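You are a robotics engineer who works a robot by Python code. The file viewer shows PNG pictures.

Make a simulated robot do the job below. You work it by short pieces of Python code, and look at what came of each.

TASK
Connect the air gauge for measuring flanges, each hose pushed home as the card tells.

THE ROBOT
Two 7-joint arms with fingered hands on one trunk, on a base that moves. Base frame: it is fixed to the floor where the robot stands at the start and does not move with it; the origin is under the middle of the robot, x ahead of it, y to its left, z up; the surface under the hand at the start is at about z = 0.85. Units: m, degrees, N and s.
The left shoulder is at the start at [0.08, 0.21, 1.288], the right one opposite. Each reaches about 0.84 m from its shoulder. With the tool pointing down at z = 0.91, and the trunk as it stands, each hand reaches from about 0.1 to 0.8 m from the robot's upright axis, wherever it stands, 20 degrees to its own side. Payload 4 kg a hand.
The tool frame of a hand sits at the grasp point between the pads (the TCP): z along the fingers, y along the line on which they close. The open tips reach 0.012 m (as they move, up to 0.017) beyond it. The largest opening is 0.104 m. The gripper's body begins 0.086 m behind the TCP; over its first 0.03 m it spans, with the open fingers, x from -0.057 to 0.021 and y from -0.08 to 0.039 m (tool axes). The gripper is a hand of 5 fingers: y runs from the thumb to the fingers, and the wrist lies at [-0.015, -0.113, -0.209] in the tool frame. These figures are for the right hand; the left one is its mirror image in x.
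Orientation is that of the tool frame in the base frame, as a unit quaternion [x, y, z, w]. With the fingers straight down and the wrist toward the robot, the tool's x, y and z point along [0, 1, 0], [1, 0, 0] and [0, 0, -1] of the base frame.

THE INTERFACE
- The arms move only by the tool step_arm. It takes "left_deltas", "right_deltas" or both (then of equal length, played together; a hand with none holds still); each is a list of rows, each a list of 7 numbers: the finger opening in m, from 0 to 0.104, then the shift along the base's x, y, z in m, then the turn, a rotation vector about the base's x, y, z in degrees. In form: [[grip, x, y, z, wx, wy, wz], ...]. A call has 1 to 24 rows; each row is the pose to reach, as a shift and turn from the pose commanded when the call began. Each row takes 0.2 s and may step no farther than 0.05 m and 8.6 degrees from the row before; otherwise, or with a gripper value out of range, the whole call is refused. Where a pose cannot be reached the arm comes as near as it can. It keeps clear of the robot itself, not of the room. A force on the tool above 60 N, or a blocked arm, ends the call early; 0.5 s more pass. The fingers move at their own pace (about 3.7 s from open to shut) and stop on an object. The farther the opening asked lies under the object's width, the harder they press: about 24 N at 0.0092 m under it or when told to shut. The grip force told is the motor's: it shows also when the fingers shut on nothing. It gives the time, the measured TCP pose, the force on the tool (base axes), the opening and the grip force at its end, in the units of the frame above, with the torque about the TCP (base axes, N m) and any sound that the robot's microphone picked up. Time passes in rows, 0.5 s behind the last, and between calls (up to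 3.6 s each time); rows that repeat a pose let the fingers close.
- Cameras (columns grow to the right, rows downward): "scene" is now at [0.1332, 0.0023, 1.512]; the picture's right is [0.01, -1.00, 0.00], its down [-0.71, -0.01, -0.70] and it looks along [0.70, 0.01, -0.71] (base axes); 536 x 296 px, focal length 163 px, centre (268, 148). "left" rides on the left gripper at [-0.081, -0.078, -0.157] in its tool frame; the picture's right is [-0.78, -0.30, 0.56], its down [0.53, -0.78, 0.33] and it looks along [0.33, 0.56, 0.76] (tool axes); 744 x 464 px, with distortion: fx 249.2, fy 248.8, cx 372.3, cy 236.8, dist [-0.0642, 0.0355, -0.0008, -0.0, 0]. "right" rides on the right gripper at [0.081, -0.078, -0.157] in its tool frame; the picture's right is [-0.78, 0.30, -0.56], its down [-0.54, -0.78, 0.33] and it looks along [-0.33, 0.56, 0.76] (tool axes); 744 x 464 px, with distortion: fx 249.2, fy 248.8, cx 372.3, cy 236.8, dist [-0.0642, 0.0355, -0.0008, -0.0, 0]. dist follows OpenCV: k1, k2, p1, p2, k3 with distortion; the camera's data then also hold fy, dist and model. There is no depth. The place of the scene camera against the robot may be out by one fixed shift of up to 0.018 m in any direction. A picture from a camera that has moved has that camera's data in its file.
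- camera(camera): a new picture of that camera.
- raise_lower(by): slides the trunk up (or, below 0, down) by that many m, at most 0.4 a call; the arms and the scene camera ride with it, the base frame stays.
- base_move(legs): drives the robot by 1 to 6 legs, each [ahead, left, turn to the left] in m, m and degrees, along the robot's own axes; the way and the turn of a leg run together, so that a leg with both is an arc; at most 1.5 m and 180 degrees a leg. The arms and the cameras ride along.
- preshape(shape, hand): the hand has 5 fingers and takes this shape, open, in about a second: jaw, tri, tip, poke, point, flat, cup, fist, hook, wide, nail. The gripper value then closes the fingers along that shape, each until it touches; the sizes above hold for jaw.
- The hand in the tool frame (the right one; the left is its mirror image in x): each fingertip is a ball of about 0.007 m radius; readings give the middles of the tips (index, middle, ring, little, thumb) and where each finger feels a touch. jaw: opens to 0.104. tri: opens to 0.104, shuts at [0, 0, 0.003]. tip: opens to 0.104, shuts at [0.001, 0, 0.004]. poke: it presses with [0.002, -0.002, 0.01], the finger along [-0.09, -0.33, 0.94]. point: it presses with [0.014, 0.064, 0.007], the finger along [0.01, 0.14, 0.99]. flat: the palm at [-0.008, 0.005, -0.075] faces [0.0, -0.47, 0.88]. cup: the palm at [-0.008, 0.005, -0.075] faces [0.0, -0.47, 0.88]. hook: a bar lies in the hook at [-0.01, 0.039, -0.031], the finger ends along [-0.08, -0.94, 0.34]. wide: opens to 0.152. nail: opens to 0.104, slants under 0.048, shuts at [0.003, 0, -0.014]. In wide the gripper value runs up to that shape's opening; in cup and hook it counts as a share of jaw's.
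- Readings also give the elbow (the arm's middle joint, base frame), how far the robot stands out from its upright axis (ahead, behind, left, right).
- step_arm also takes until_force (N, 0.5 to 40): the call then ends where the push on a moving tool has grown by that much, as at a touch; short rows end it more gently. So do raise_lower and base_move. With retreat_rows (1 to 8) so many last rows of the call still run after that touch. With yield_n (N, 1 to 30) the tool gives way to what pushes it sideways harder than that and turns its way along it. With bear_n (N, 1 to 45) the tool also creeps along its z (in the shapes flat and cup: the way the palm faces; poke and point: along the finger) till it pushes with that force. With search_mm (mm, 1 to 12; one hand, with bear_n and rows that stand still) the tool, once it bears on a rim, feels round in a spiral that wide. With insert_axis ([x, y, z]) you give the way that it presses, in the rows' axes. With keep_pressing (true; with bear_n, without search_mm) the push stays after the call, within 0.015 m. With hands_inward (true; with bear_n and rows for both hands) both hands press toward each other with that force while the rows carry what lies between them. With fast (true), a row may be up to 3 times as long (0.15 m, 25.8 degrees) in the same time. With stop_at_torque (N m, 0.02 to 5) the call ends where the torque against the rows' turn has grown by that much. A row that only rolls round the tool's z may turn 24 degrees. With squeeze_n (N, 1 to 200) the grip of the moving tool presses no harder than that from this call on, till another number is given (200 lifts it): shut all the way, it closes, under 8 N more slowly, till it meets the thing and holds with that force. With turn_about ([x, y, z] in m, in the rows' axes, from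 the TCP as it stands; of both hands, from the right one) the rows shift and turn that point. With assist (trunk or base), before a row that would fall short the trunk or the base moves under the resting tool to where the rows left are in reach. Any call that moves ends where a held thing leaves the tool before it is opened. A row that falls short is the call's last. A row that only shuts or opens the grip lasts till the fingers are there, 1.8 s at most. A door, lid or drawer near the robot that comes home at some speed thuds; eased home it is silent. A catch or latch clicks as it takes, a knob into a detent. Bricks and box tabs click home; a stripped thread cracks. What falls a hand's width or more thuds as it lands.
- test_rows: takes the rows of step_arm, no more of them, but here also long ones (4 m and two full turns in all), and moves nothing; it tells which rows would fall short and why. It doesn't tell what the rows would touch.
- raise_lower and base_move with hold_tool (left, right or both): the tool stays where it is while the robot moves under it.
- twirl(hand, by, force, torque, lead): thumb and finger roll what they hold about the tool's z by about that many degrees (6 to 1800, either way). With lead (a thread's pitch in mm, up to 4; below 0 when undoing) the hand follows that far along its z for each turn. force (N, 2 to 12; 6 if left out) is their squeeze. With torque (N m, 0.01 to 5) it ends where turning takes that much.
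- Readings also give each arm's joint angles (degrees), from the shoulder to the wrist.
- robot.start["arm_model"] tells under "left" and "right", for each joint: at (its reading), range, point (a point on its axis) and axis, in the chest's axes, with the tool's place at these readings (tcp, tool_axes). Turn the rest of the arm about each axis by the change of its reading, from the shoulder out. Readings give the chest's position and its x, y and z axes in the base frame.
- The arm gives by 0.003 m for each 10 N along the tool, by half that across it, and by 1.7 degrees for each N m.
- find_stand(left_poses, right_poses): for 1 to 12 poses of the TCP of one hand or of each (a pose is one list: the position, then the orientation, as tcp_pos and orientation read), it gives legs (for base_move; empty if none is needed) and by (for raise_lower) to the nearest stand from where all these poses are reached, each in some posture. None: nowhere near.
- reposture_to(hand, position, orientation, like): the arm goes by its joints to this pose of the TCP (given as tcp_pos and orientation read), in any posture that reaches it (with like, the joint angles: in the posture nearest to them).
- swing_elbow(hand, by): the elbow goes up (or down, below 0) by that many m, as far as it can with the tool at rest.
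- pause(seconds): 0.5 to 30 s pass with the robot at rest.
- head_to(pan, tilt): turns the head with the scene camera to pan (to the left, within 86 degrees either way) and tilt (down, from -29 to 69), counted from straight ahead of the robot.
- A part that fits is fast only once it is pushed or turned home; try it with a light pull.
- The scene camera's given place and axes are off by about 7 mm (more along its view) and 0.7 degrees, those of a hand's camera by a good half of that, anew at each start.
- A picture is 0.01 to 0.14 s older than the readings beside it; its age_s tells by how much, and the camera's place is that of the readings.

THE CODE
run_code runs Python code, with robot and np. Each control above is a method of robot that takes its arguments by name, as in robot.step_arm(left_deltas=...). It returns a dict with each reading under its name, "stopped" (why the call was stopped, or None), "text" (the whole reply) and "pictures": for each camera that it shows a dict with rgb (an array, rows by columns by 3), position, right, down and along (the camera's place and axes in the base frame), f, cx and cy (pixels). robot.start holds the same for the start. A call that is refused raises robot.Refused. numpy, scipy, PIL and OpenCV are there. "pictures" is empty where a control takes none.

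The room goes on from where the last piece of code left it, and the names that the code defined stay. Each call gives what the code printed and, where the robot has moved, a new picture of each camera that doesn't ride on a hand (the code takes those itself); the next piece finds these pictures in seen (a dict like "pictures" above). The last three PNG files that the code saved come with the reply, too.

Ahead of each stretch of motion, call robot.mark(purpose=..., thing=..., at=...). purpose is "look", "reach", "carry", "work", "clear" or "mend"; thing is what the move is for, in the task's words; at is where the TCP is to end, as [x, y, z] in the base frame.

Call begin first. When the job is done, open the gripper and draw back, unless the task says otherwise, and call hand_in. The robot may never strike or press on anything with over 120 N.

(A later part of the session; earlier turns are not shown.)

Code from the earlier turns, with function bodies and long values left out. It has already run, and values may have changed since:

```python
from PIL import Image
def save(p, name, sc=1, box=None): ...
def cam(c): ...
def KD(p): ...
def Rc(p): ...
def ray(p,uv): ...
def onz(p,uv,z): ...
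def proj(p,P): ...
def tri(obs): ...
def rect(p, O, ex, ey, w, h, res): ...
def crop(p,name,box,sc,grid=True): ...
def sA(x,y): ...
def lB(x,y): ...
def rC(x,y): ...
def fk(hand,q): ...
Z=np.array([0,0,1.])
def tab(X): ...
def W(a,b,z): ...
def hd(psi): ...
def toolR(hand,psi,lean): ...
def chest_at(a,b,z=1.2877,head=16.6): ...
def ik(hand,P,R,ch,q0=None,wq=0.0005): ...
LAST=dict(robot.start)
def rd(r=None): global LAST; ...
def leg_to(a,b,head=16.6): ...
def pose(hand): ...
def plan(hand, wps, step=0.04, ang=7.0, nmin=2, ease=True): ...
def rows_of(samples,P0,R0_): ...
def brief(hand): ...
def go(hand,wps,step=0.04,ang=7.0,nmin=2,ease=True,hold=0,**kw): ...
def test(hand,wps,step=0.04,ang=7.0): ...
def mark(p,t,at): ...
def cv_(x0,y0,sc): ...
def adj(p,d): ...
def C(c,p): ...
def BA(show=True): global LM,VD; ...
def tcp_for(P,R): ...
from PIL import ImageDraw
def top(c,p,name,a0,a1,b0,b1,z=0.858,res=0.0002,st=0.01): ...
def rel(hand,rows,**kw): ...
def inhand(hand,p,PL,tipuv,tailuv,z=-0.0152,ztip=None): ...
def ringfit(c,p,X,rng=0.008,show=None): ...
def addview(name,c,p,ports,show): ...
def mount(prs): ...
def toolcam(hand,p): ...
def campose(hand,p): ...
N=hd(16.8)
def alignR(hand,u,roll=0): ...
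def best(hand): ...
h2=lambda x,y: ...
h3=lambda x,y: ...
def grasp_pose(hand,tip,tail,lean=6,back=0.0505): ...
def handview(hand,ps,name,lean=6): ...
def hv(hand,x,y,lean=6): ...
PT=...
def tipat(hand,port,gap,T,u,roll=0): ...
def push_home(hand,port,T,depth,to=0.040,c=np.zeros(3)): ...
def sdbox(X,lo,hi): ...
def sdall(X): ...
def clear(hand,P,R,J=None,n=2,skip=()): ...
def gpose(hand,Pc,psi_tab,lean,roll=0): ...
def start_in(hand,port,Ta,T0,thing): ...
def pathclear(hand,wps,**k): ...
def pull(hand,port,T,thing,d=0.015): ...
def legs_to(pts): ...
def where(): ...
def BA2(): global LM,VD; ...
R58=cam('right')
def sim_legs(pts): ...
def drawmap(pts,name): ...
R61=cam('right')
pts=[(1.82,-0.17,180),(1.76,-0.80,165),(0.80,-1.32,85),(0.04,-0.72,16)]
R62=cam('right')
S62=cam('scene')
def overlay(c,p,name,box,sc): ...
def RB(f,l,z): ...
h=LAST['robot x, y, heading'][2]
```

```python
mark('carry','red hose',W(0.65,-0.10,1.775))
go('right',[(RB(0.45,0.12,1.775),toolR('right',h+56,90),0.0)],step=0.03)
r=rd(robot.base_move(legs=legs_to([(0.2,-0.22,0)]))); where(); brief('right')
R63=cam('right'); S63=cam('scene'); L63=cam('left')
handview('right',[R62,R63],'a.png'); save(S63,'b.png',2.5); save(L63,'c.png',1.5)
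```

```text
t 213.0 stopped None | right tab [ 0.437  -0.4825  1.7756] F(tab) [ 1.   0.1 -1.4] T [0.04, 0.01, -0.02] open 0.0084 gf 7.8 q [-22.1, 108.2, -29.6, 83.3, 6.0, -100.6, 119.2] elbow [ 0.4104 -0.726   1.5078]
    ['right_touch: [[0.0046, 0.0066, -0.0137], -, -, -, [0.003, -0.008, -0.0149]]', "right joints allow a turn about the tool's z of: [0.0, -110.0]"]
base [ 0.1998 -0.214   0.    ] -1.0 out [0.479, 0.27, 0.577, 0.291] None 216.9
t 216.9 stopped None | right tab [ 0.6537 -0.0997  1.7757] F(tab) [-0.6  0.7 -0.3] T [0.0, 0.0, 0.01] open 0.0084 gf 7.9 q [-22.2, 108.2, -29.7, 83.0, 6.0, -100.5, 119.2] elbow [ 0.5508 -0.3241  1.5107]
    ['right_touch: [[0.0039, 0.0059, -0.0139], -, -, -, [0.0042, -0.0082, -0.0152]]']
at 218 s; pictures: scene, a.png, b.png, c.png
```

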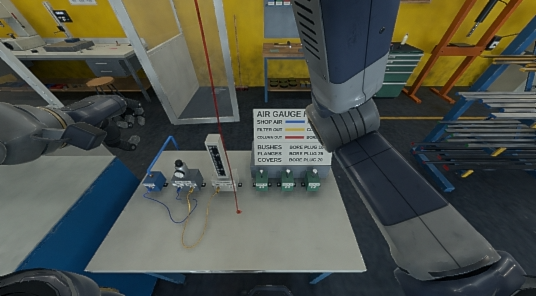

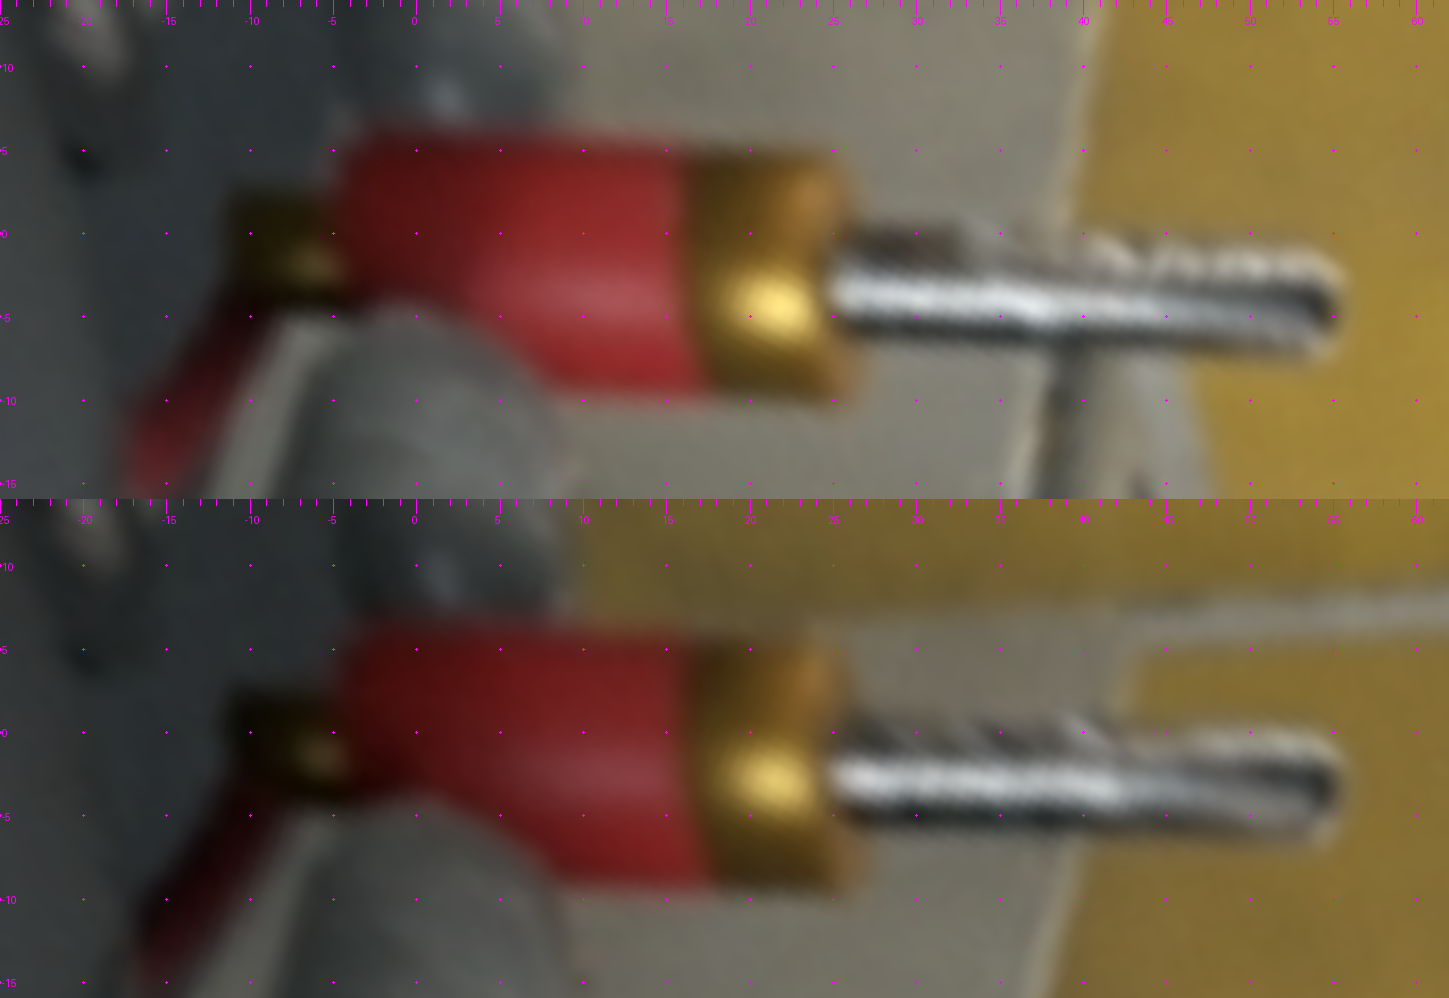

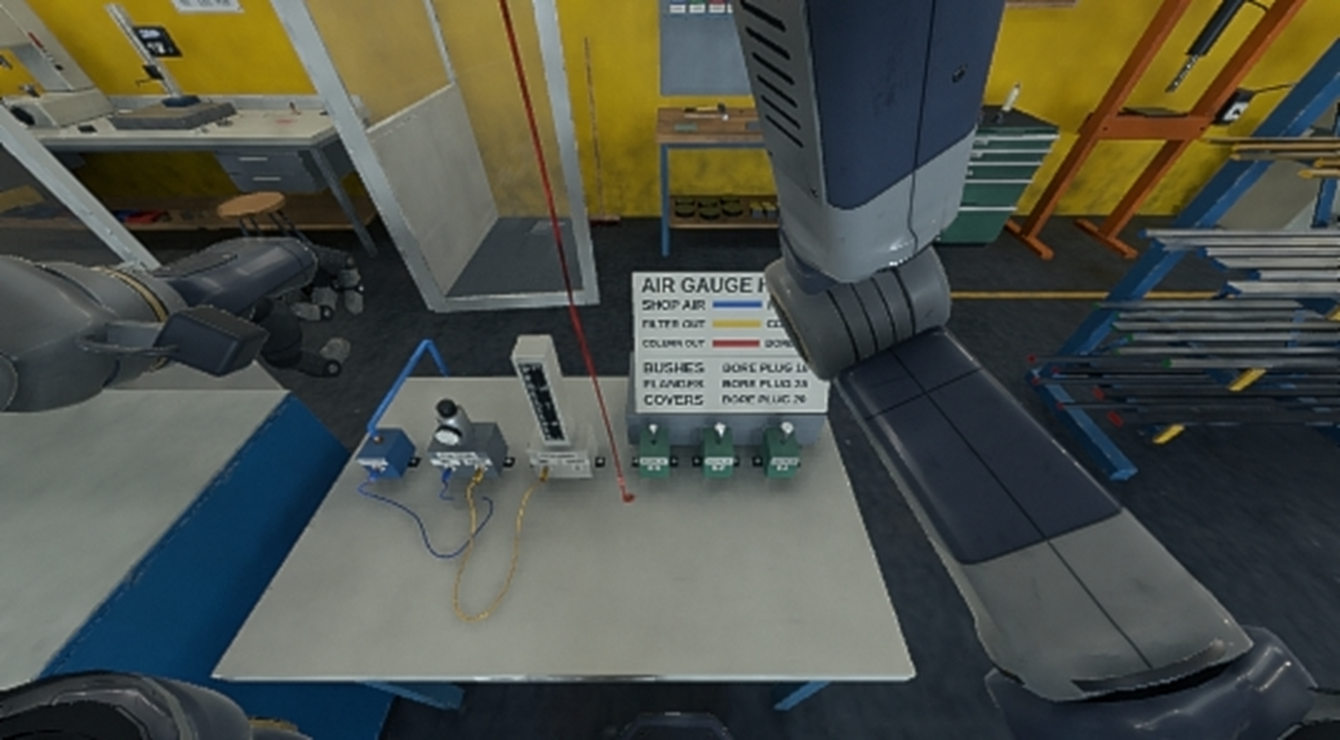

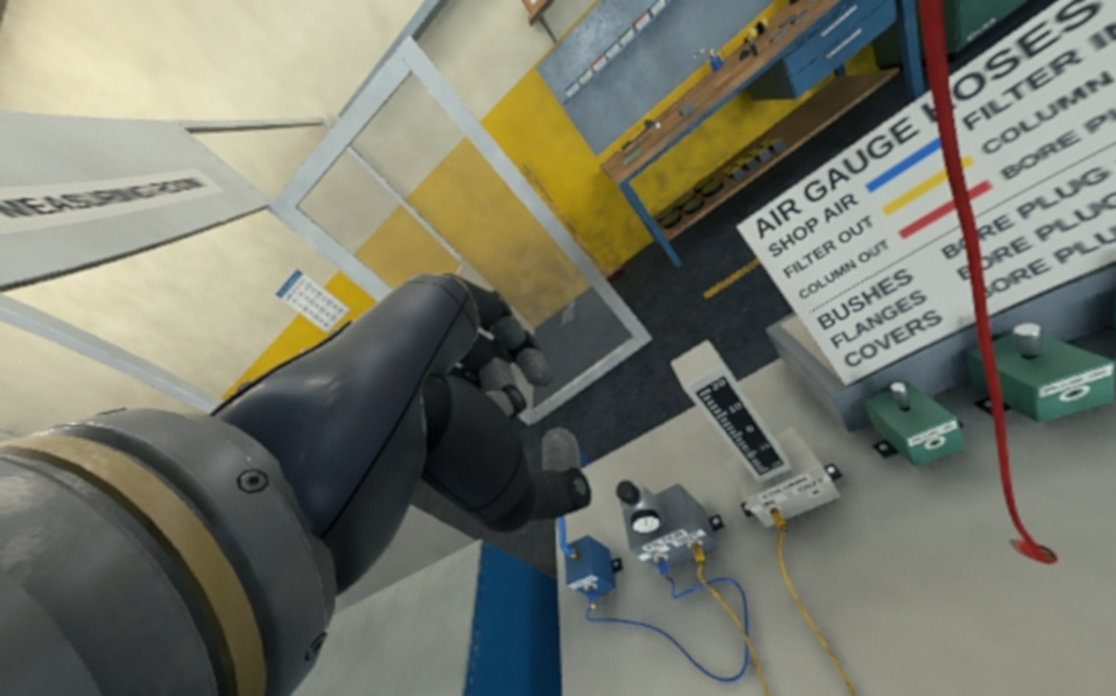

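```python
P,R=pose('right'); mark('carry','red hose',P-0.10*Z)
r=rd(robot.raise_lower(by=-0.10)); brief('right')
S64=cam('scene'); L64=cam('left'); save(L64,'c.png',1.5)
T=hv('right',55,-4); U=T-hv('right',-11.5,-0.7)
Pe,Re=tipat('right','g3',0.05,T,U,0)
wps=[(W(0.62,-0.09,1.60),toolR('right',56+16.6,90),0.0),
     (W(0.60,-0.10,1.46),toolR('right',56+16.6,82),0.0),
     (W(0.61,-0.19,1.30),toolR('right',50+16.6,66),0.0),
     (W(0.63,-0.33,1.12),toolR('right',30+16.6,44),0.0),
     (W(0.65,-0.43,0.96),toolR('right',8+16.6,20),0.0),
     (Pe,Re,0.0)]
ch=(np.array(LAST['chest position']),np.array(LAST['chest axes']).T); q=np.array(LAST['right_joint angles'])
for Pw,Rw,g in wps:
    q,e,ea,J=ik('right',Pw,Rw,ch,q); print(q.round(0),round(e,4),round(ea,1),tab(J[3]),tab(J[5]),clear('right',Pw,Rw,J))
pathclear('right',wps); test('right',wps)
```

```text
t 219.7 stopped None | right tab [ 0.6515 -0.1008  1.6764] F(tab) [ 0.  -0.2 -0.4] T [0.01, -0.02, -0.01] open 0.0085 gf 8.1 q [-22.2, 108.5, -29.8, 82.7, 6.1, -100.3, 119.3] elbow [ 0.5515 -0.3253  1.4103]
    ['right_touch: [[0.005, 0.0059, -0.0141], -, -, -, [0.0039, -0.0086, -0.0145]]']
[ -22.   98.  -35.   98.    3. -106.  126.] 0.0 0.0 [ 0.5606 -0.3221  1.356 ] [ 0.4089 -0.2001  1.5851] [(0.378, 'column', 'elbow'), (0.385, 'p2', 'elbow')]
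[ -18.   81.  -45.  117.   -1. -115.  130.] 0.0 0.0 [ 0.5634 -0.3475  1.2717] [ 0.3889 -0.2101  1.4744] [(0.321, 'p2', 'elbow'), (0.328, 'p3', 'elbow')]
[ -11.   47.  -45.  134.  -19. -115.  109.] 0.0001 0.0 [ 0.4852 -0.3964  1.1143] [ 0.3964 -0.2682  1.3714] [(0.199, 'table', 'elbow'), (0.301, 'p3', 'elbow')]
[  2.   5. -39. 132. -39. -96.  94.] 0.0001 0.0 [ 0.2898 -0.4349  1.0306] [ 0.4381 -0.3097  1.2603] [(0.172, 'table', 'elbow'), (0.237, 'p2', 'itip')]
[  9.   7. -31. 104. -37. -98. 101.] 0.0 0.0 [ 0.2951 -0.4352  1.0309] [ 0.5494 -0.3295  1.1516] [(0.143, 'table', 'ipip'), (0.151, 'g3', 'itip')]
[   3.   25.  -25.   70.  -26. -101.  110.] 0.0 0.0 [ 0.3878 -0.4367  1.0512] [ 0.6674 -0.3318  1.0872] [(0.065, 'table', 'ipip'), (0.081, 'p2', 'cam')]
clearance [0.455, 0.434, 0.408, 0.382, 0.359, 0.34, 0.325, 0.318, 0.31, 0.305, 0.306, 0.312, 0.315, 0.298, 0.274, 0.253, 0.235, 0.218, 0.2, 0.185, 0.165, 0.144, 0.122, 0.1, 0.081] (0.081, 'p2', 'cam')
24 every row is in reach
right fingertips at the last pose, as now bent (base frame): [[0.804, -0.239, 0.894], [0.784, -0.231, 0.937], [0.767, -0.233, 0.943], [0.755, -0.235, 0.946], [0.797, -0.216, 0.896]]
at 221 s; pictures: scene, c.png
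```

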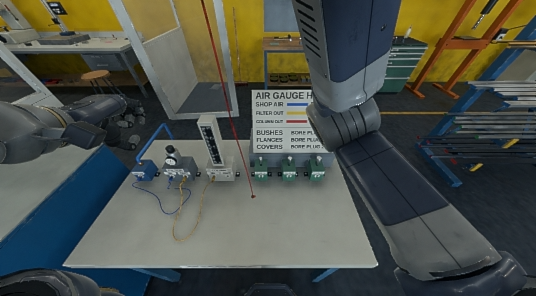

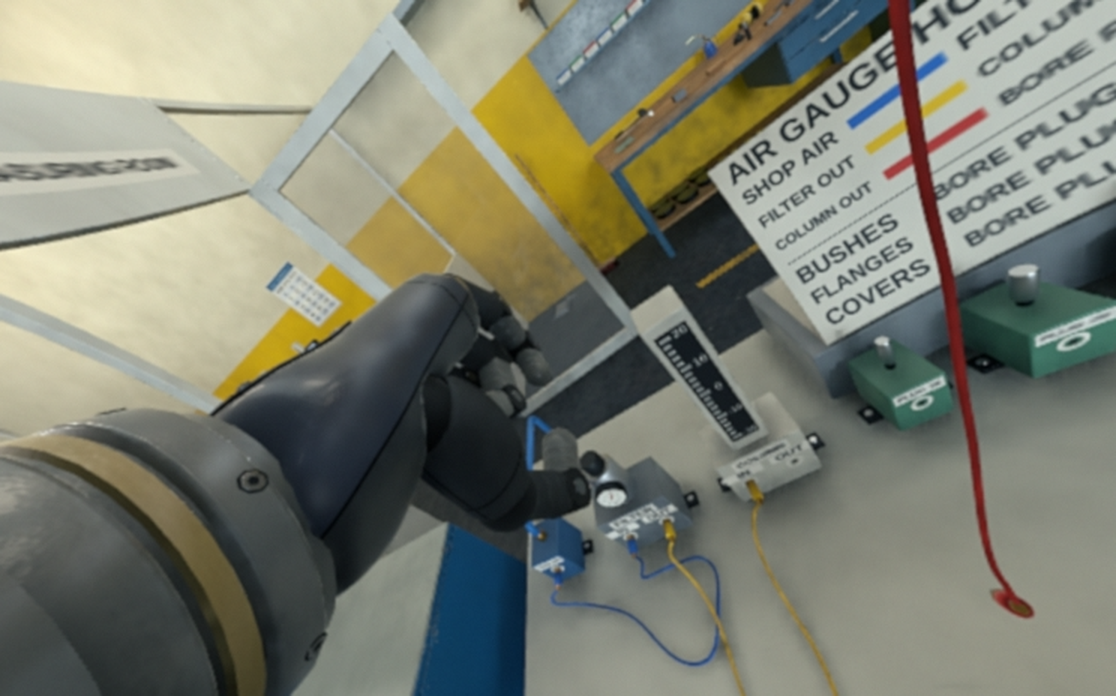

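```python
L65=cam('left'); S65=cam('scene')
crop(L65,'a.png',(620,350,720,440),10); crop(S65,'b.png',(228,170,278,220),16)
```

```text
at 225 s; pictures: a.png, b.png
```

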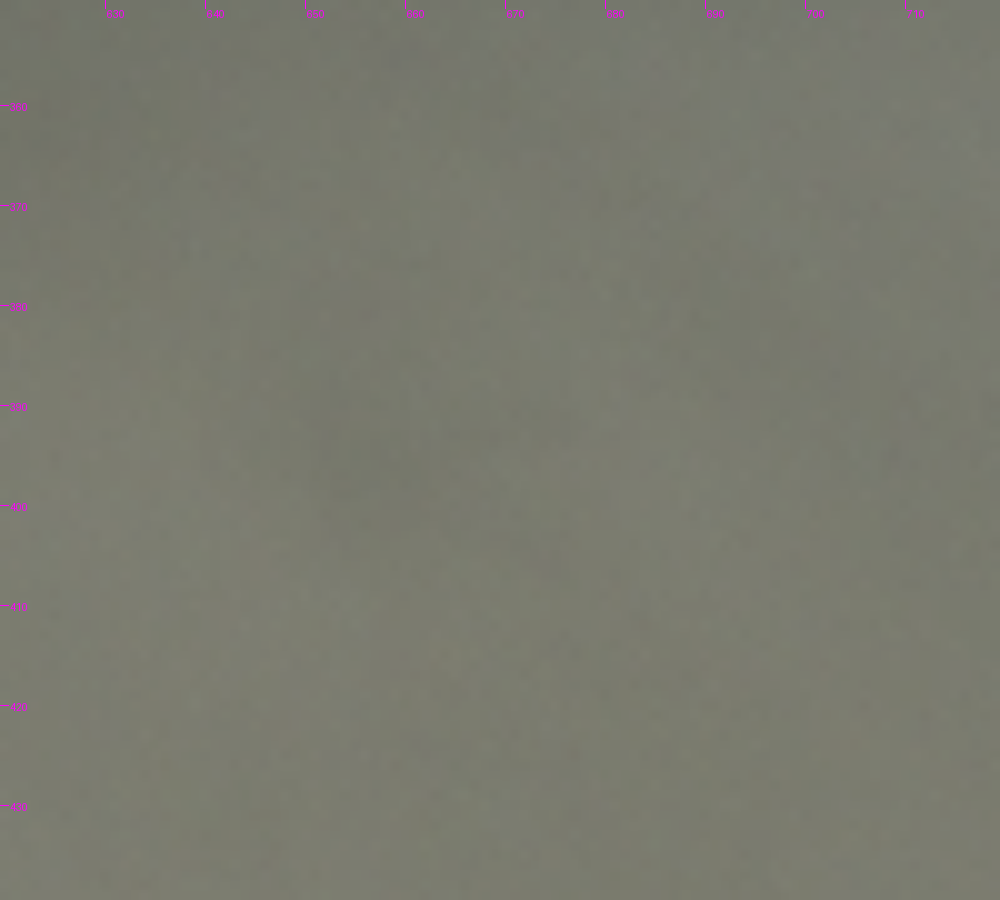

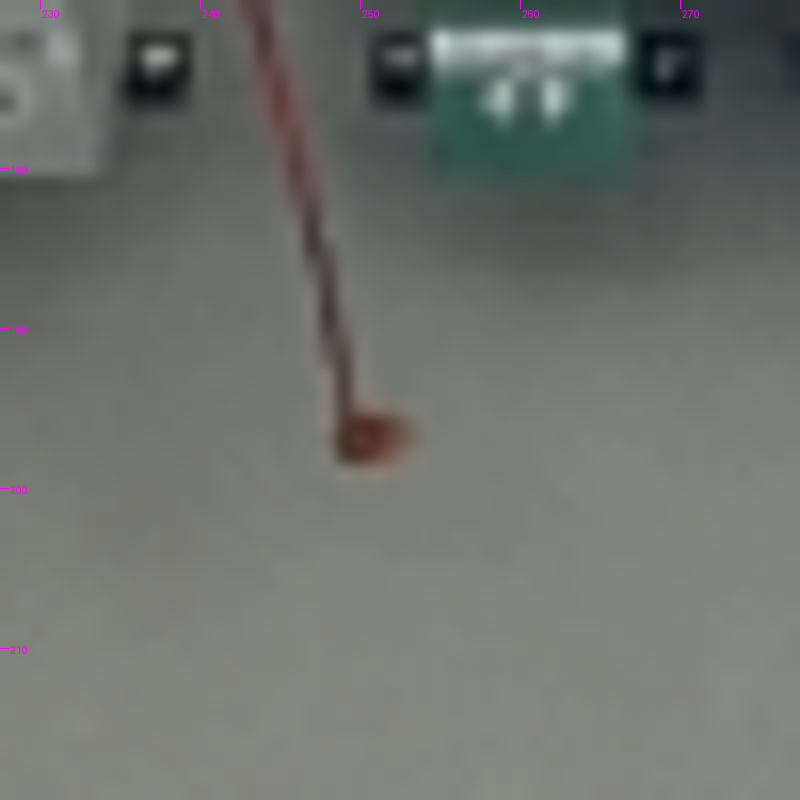

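```python
crop(L65,'a.png',(504,284,744,464),5)
print(tab(onz(C('scene',S65),(250,196.5),0.9)),tab(onz(C('scene',S65),(250,196.5),0.86)))
print(proj(C('left',L65),[onz(C('scene',S65),(250,196.5),z) for z in (0.86,0.9,0.94)]))
```

```text
[ 0.6844 -0.1233  0.9   ] [ 0.7061 -0.1184  0.86  ]
[[634.72272928 329.46080622]
 [649.06132307 329.25681718]
 [667.2463396  329.16336937]]
at 225 s; pictures: a.png
```

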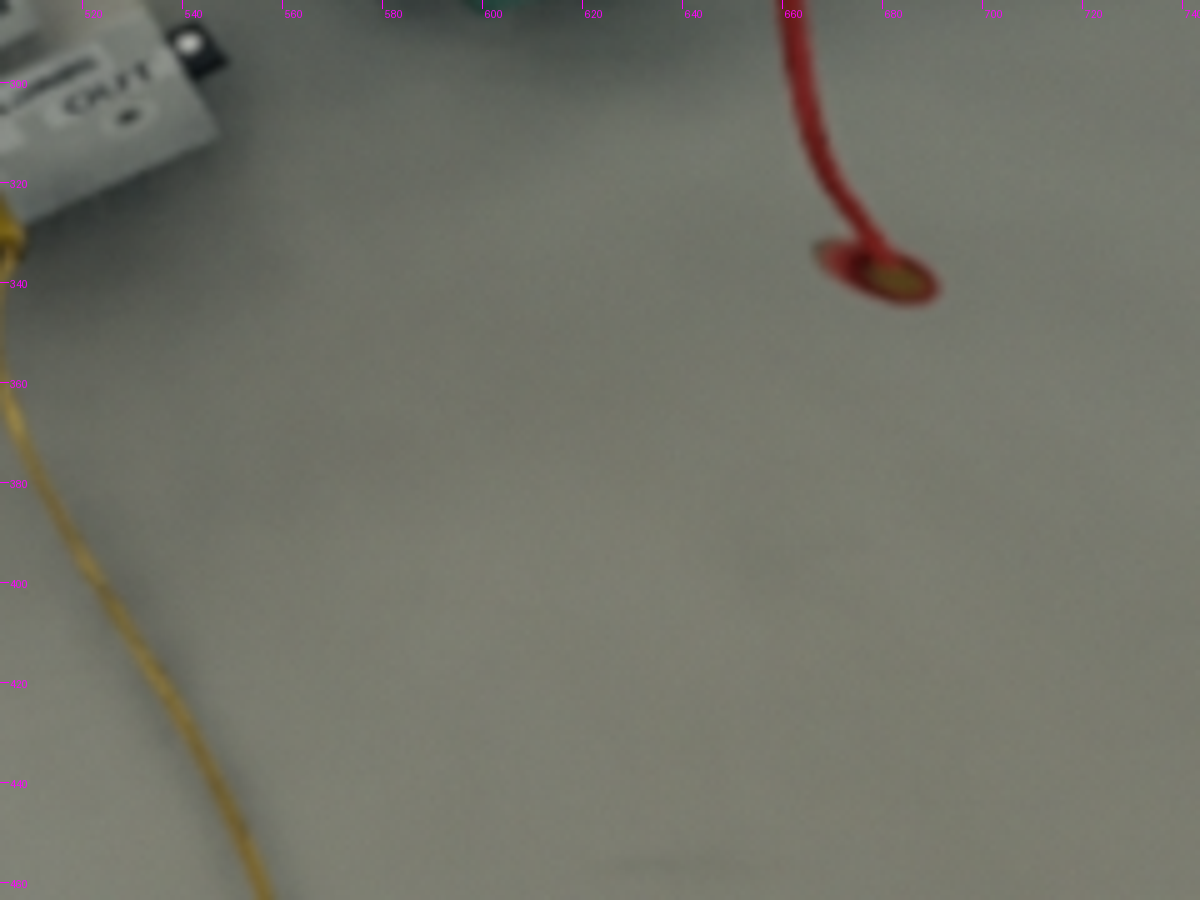

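```python
wps=[(W(0.635,-0.09,1.61),toolR('right',56+16.6,90),0.0),
     (W(0.60,-0.10,1.48),toolR('right',58+16.6,84),0.0)]
mark('carry','red hose',wps[-1][0])
r=go('right',wps,step=0.02)
R66=cam('right'); S66=cam('scene'); L66=cam('left')
handview('right',[R58,R66],'a.png'); save(S66,'b.png',2.5); save(L66,'c.png',1.5)
```

```text
t 227.9 stopped None | right tab [ 0.5999 -0.1002  1.4811] F(tab) [ 0.  -0.2 -1. ] T [-0.04, -0.05, -0.01] open 0.0082 gf 8.1 q [-18.5, 82.9, -41.7, 116.7, 0.8, -113.1, 128.0] elbow [ 0.5617 -0.3424  1.2804]
    ['right_touch: [[0.0036, 0.0057, -0.0138], -, -, -, [0.0029, -0.0087, -0.0147]]', "right joints allow a turn about the tool's z of: [0.0, -220.0]"]
at 229 s; pictures: scene, a.png, b.png, c.png
```

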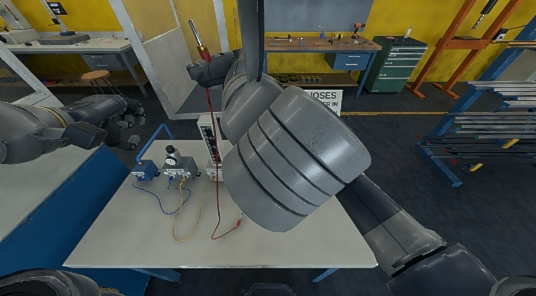

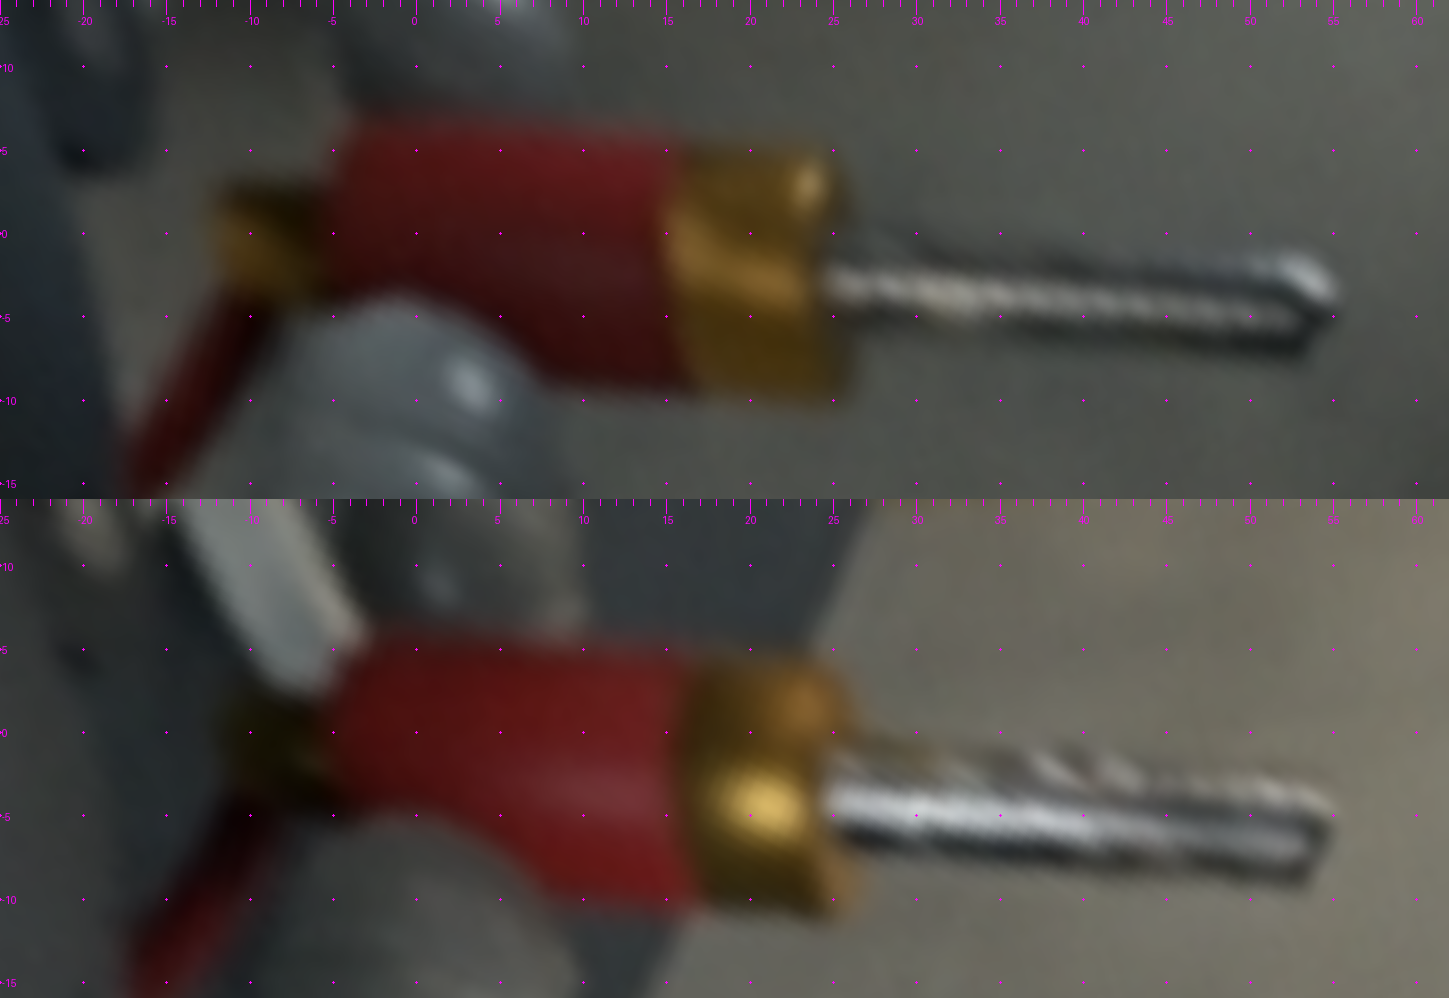

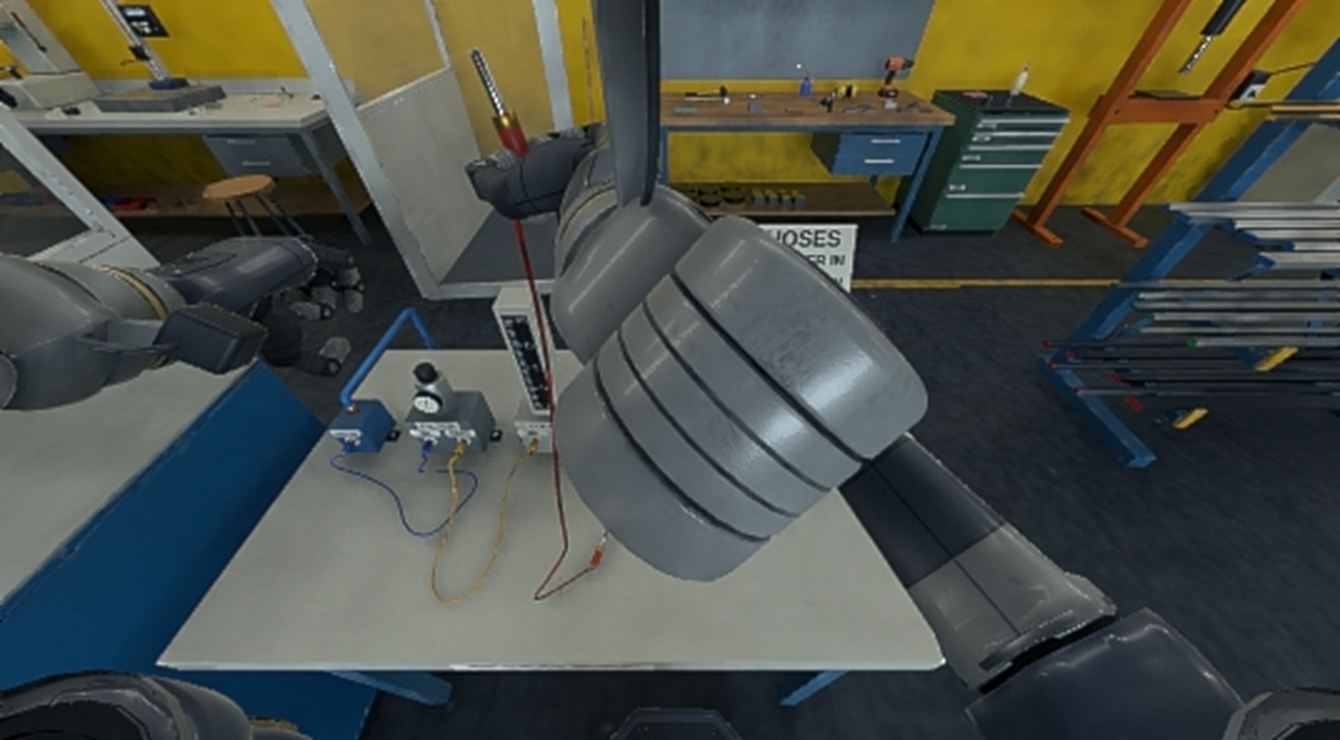

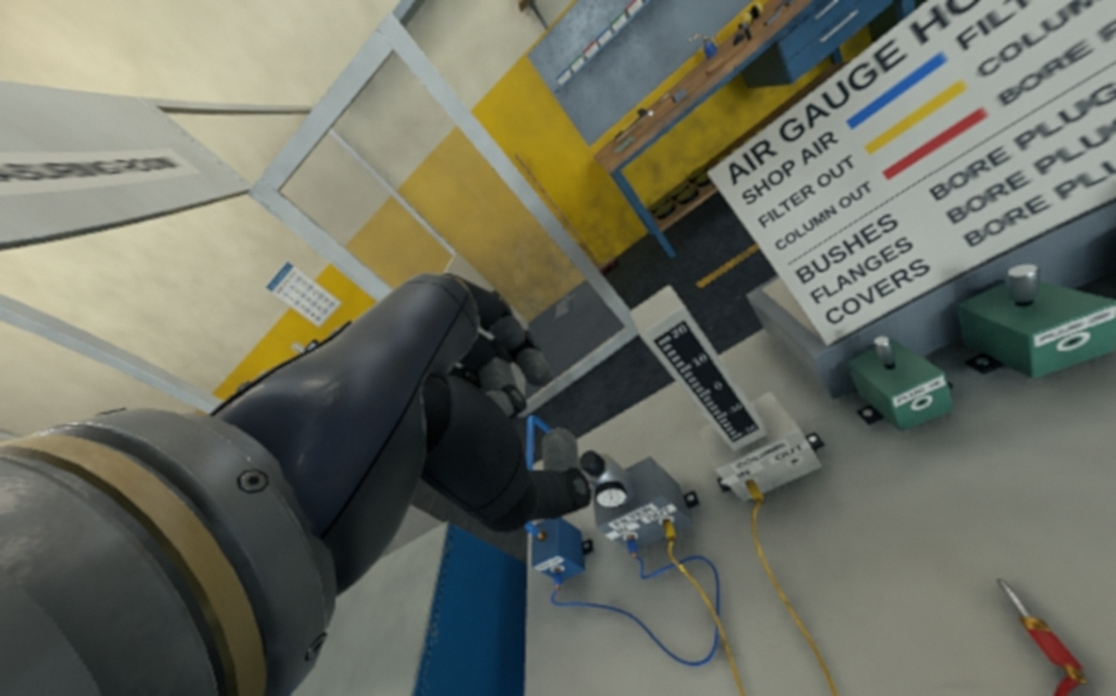

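```python
Pb,Rb,R67=best('right'); S67=cam('scene'); cs=C('scene',S67)
t=np.radians(6); ex=np.array([np.cos(t),0,np.sin(t)]); O=np.array([0,0,-0.0148]); res=0.00006
im=Image.fromarray(rect(cs,Pb+Rb@(O-0.025*ex+[0,0.014,0]),Rb@ex,Rb@np.array([0,-1.,0]),0.087,0.03,res)); d=ImageDraw.Draw(im)
for k in range(-25,62,5):
    x=(k/1000+0.025)/res; d.text((x-5,15),str(k),fill=(255,0,255))
    for j in range(-15,14,5): y=(0.014-j/1000)/res; d.ellipse([x-1,y-1,x+1,y+1],fill=(255,0,255))
handview('right',[R67],'a.png'); Image.fromarray(np.vstack([np.array(Image.open('a.png')),np.array(im)])).save('a.png')
print(Rb.T@(np.array(cs['position'])-Pb))
```

```text
[ 0.06167082 -0.17966054 -0.24641657]
at 229 s; pictures: a.png
```

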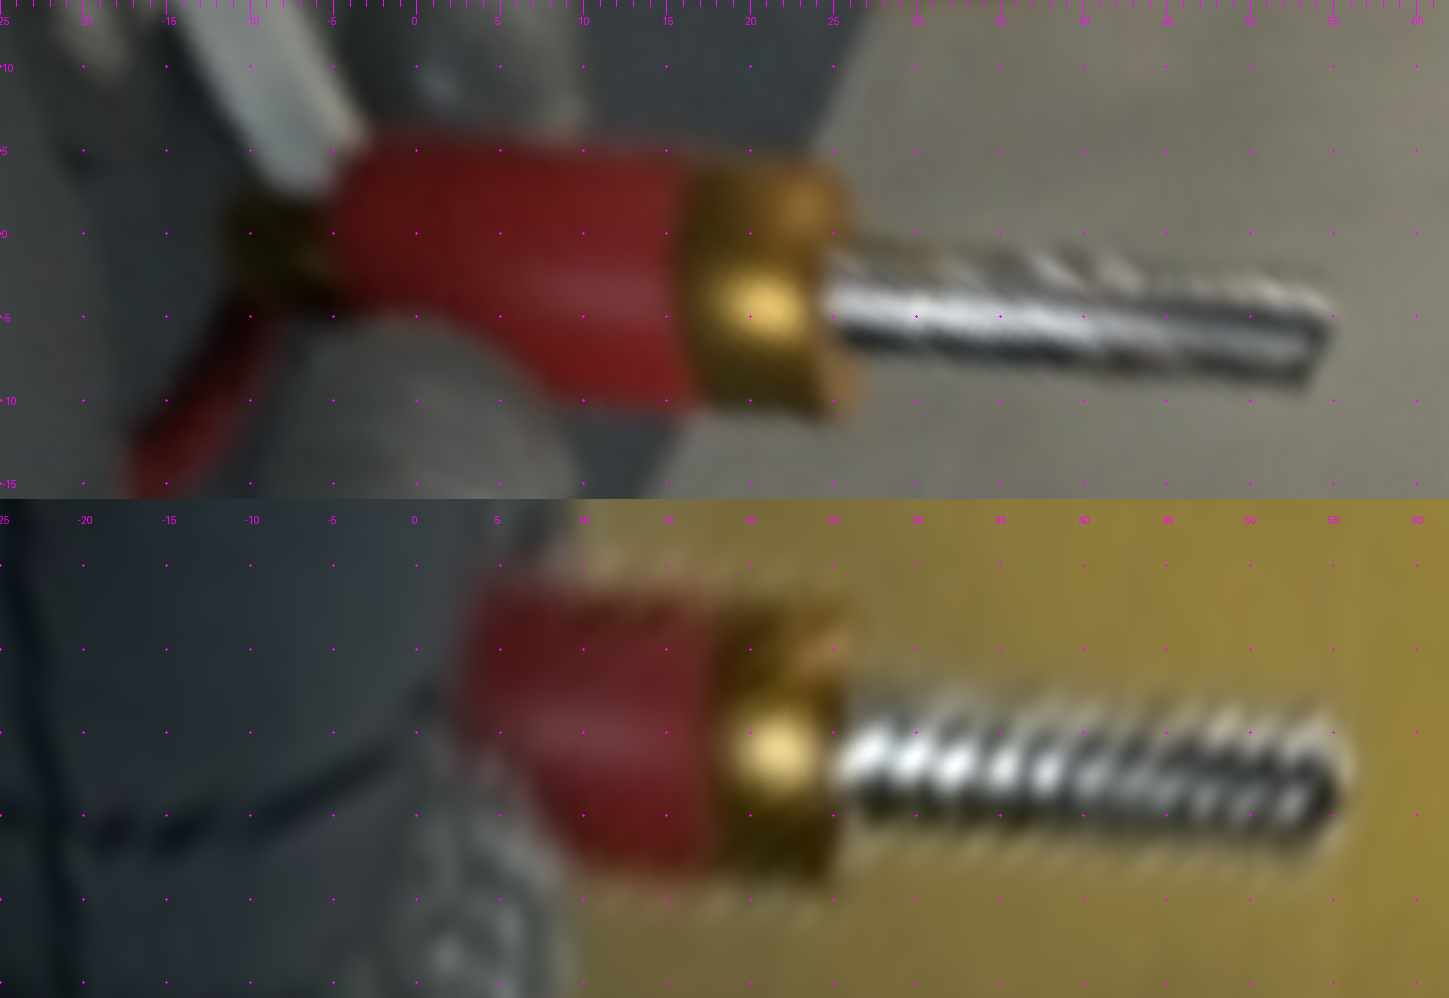

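```python
T=hv('right',55,-4.3); U=T-hv('right',-11.5,-0.8)
Pe,Re=tipat('right','g3',0.05,T,U,0)
wps=[(W(0.595,-0.17,1.31),toolR('right',56+16.6,66),0.0),
     (W(0.60,-0.31,1.12),toolR('right',38+16.6,42),0.0),
     (W(0.635,-0.425,0.96),toolR('right',12+16.6,20),0.0),
     (Pe,Re,0.0)]
sm=plan('right',wps); P0,R0_=pose('right'); tx=robot.test_rows(right_deltas=rows_of(sm,P0,R0_))['text']; print(len(sm),tx)
if tx.startswith('every row'):
    mark('carry','red hose plug to BORE PLUG 25',Pe)
    r=go('right',wps)
    Pb,Rb,R68=best('right'); S68=cam('scene'); L68=cam('left')
    handview('right',[R58,R68],'a.png'); save(S68,'b.png',2.5); save(R68,'c.png',2)
    print(tab(Pb+Rb@T-PT['g3']))
```

```text
20 every row is in reach
right fingertips at the last pose, as now bent (base frame): [[0.803, -0.238, 0.893], [0.784, -0.231, 0.936], [0.767, -0.233, 0.942], [0.755, -0.235, 0.945], [0.797, -0.215, 0.894]]
t 234.4 stopped None | right tab [ 0.7008 -0.4454  0.8791] F(tab) [ 0.3  0.2 -0.6] T [0.0, -0.01, 0.0] open 0.0078 gf 8.6 q [27.5, 59.5, -102.4, 70.2, 38.4, -97.0, 148.2] elbow [ 0.4989 -0.5628  1.182 ]
    ['right_touch: [[0.0033, 0.006, -0.0142], -, -, -, [0.0031, -0.0087, -0.015]]', "right joints allow a turn about the tool's z of: [50.0, -360.0]"]
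[-0.0478  0.0007 -0.0015]
at 234 s; pictures: scene, a.png, b.png, c.png
```

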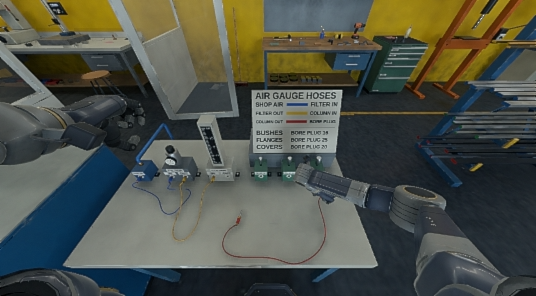

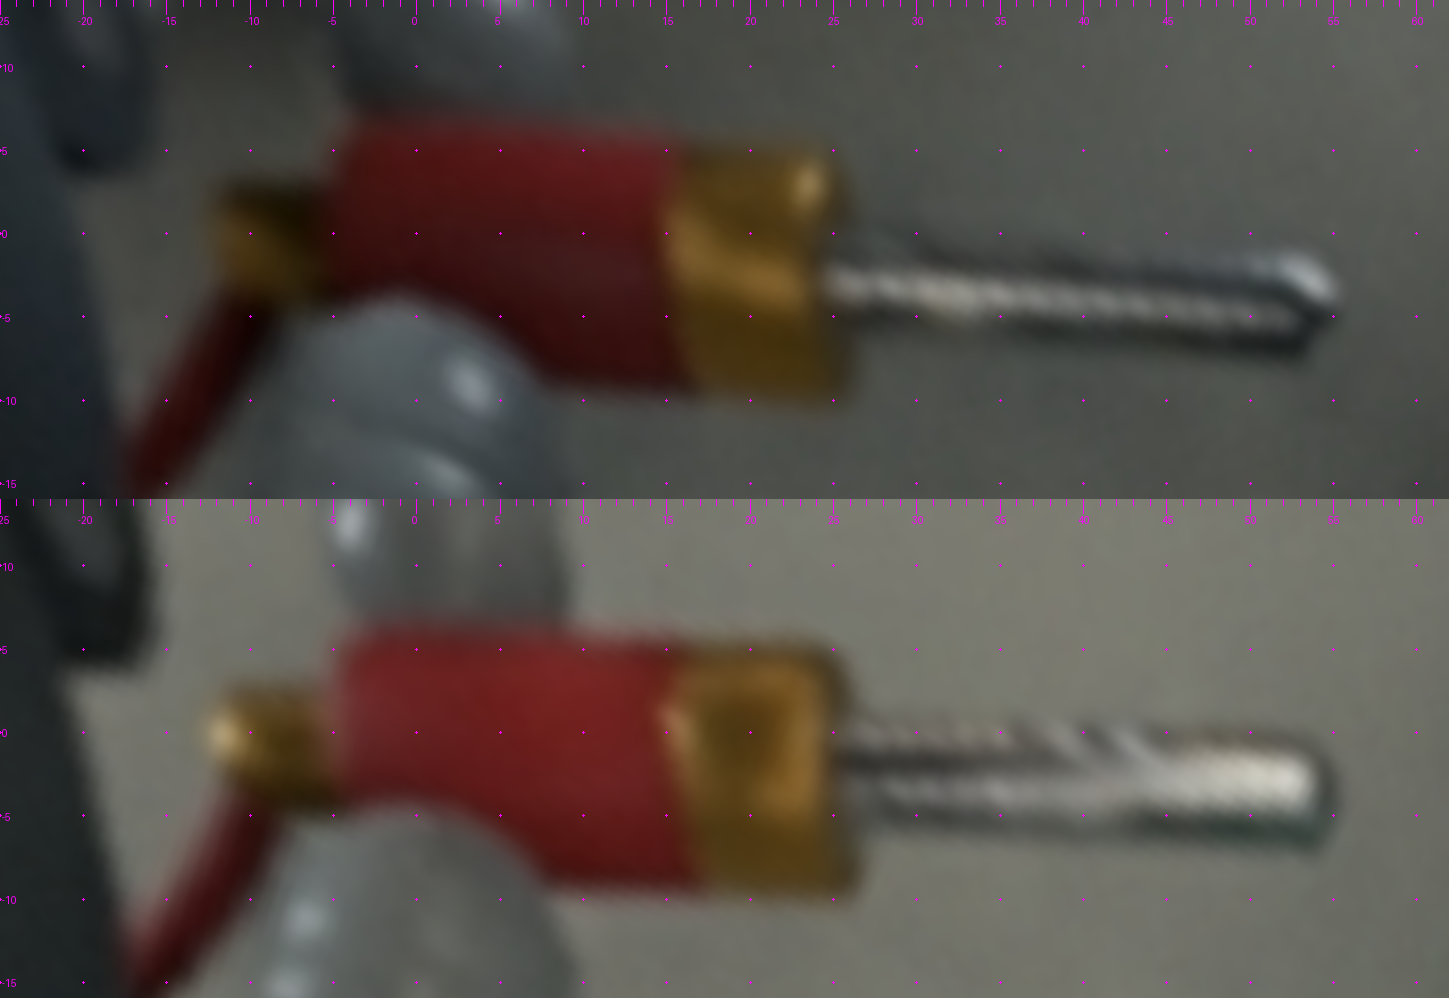

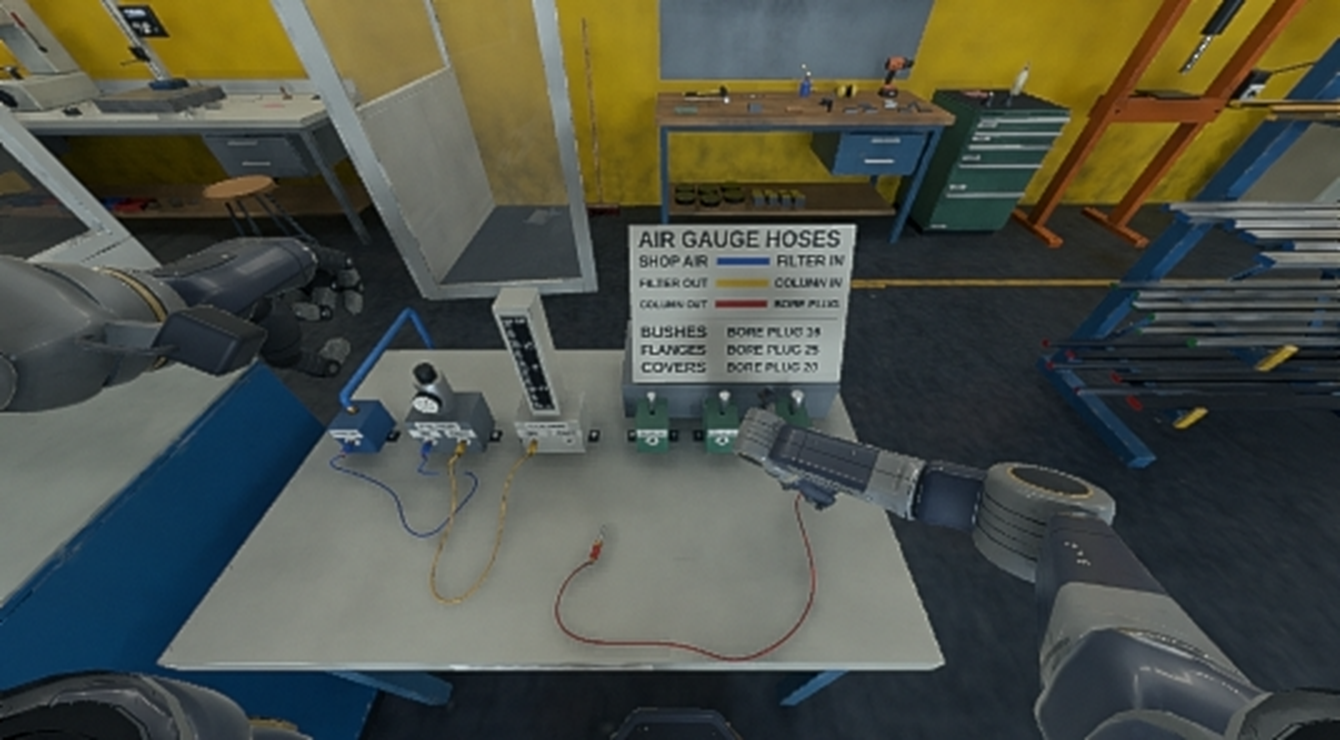

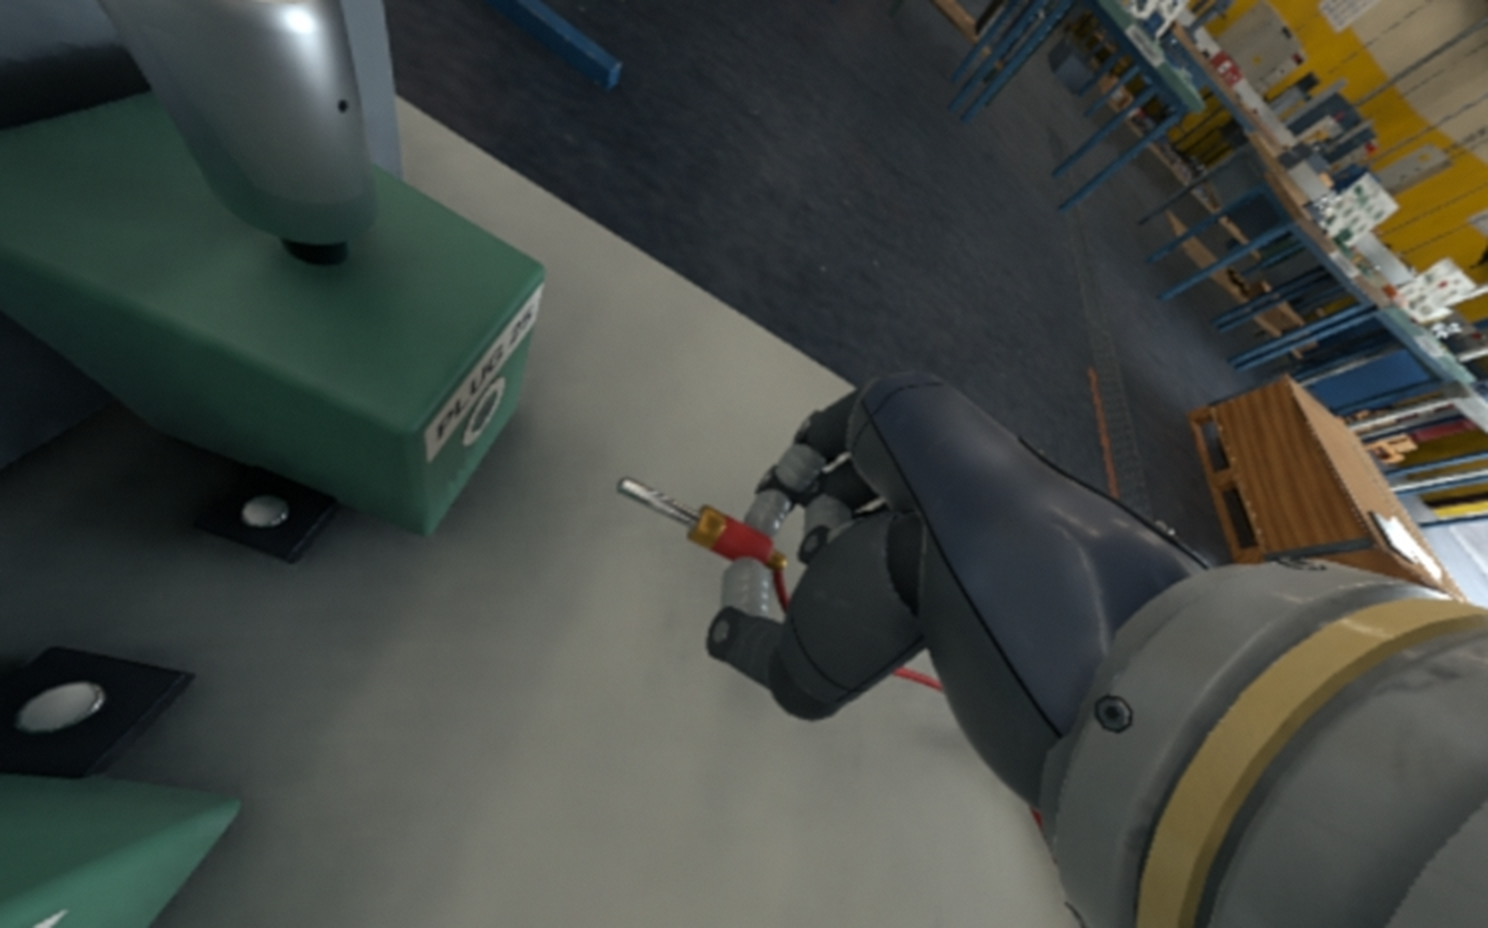

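```python
Pb,Rb,R69=best('right')
def portview(c,p,port,name,sc=12,hw=35):
    cc=C(c,p); u0=proj(cc,PT[port])[0]; box=(int(u0[0]-hw),int(u0[1]-hw),int(u0[0]+hw+25),int(u0[1]+hw))
    im=Image.fromarray(p['rgb']).crop(box).resize(((box[2]-box[0])*sc,(box[3]-box[1])*sc),Image.BICUBIC); d=ImageDraw.Draw(im)
    Bn=np.cross(Z,N)
    for rr in (0,0.0035,0.0075,0.012):
        for u in proj(cc,[PT[port]+rr*(np.cos(t)*Bn+np.sin(t)*Z) for t in np.linspace(0,6.28,24)]):
            x,y=(u[0]+.5-box[0])*sc,(u[1]+.5-box[1])*sc; d.ellipse([x-1.5,y-1.5,x+1.5,y+1.5],fill=(255,0,255))
    im.save(name)
portview('right',R69,'g3','a.png')
print(ringfit('right',R69,PT['g3']))
print(tab(campose('right',R69)[0]),tab(pose('right')[0]),tab(Pe))
```

```text
(array([ 0.89699481, -0.20025448,  0.88833809]), (np.float64(242.13297560589834), np.float64(205.13935961878136)), np.float64(65.65803184782732))
[ 0.7012 -0.4456  0.8786] [ 0.7008 -0.4454  0.8791] [ 0.6988 -0.4464  0.8803]
at 234 s; pictures: a.png
```

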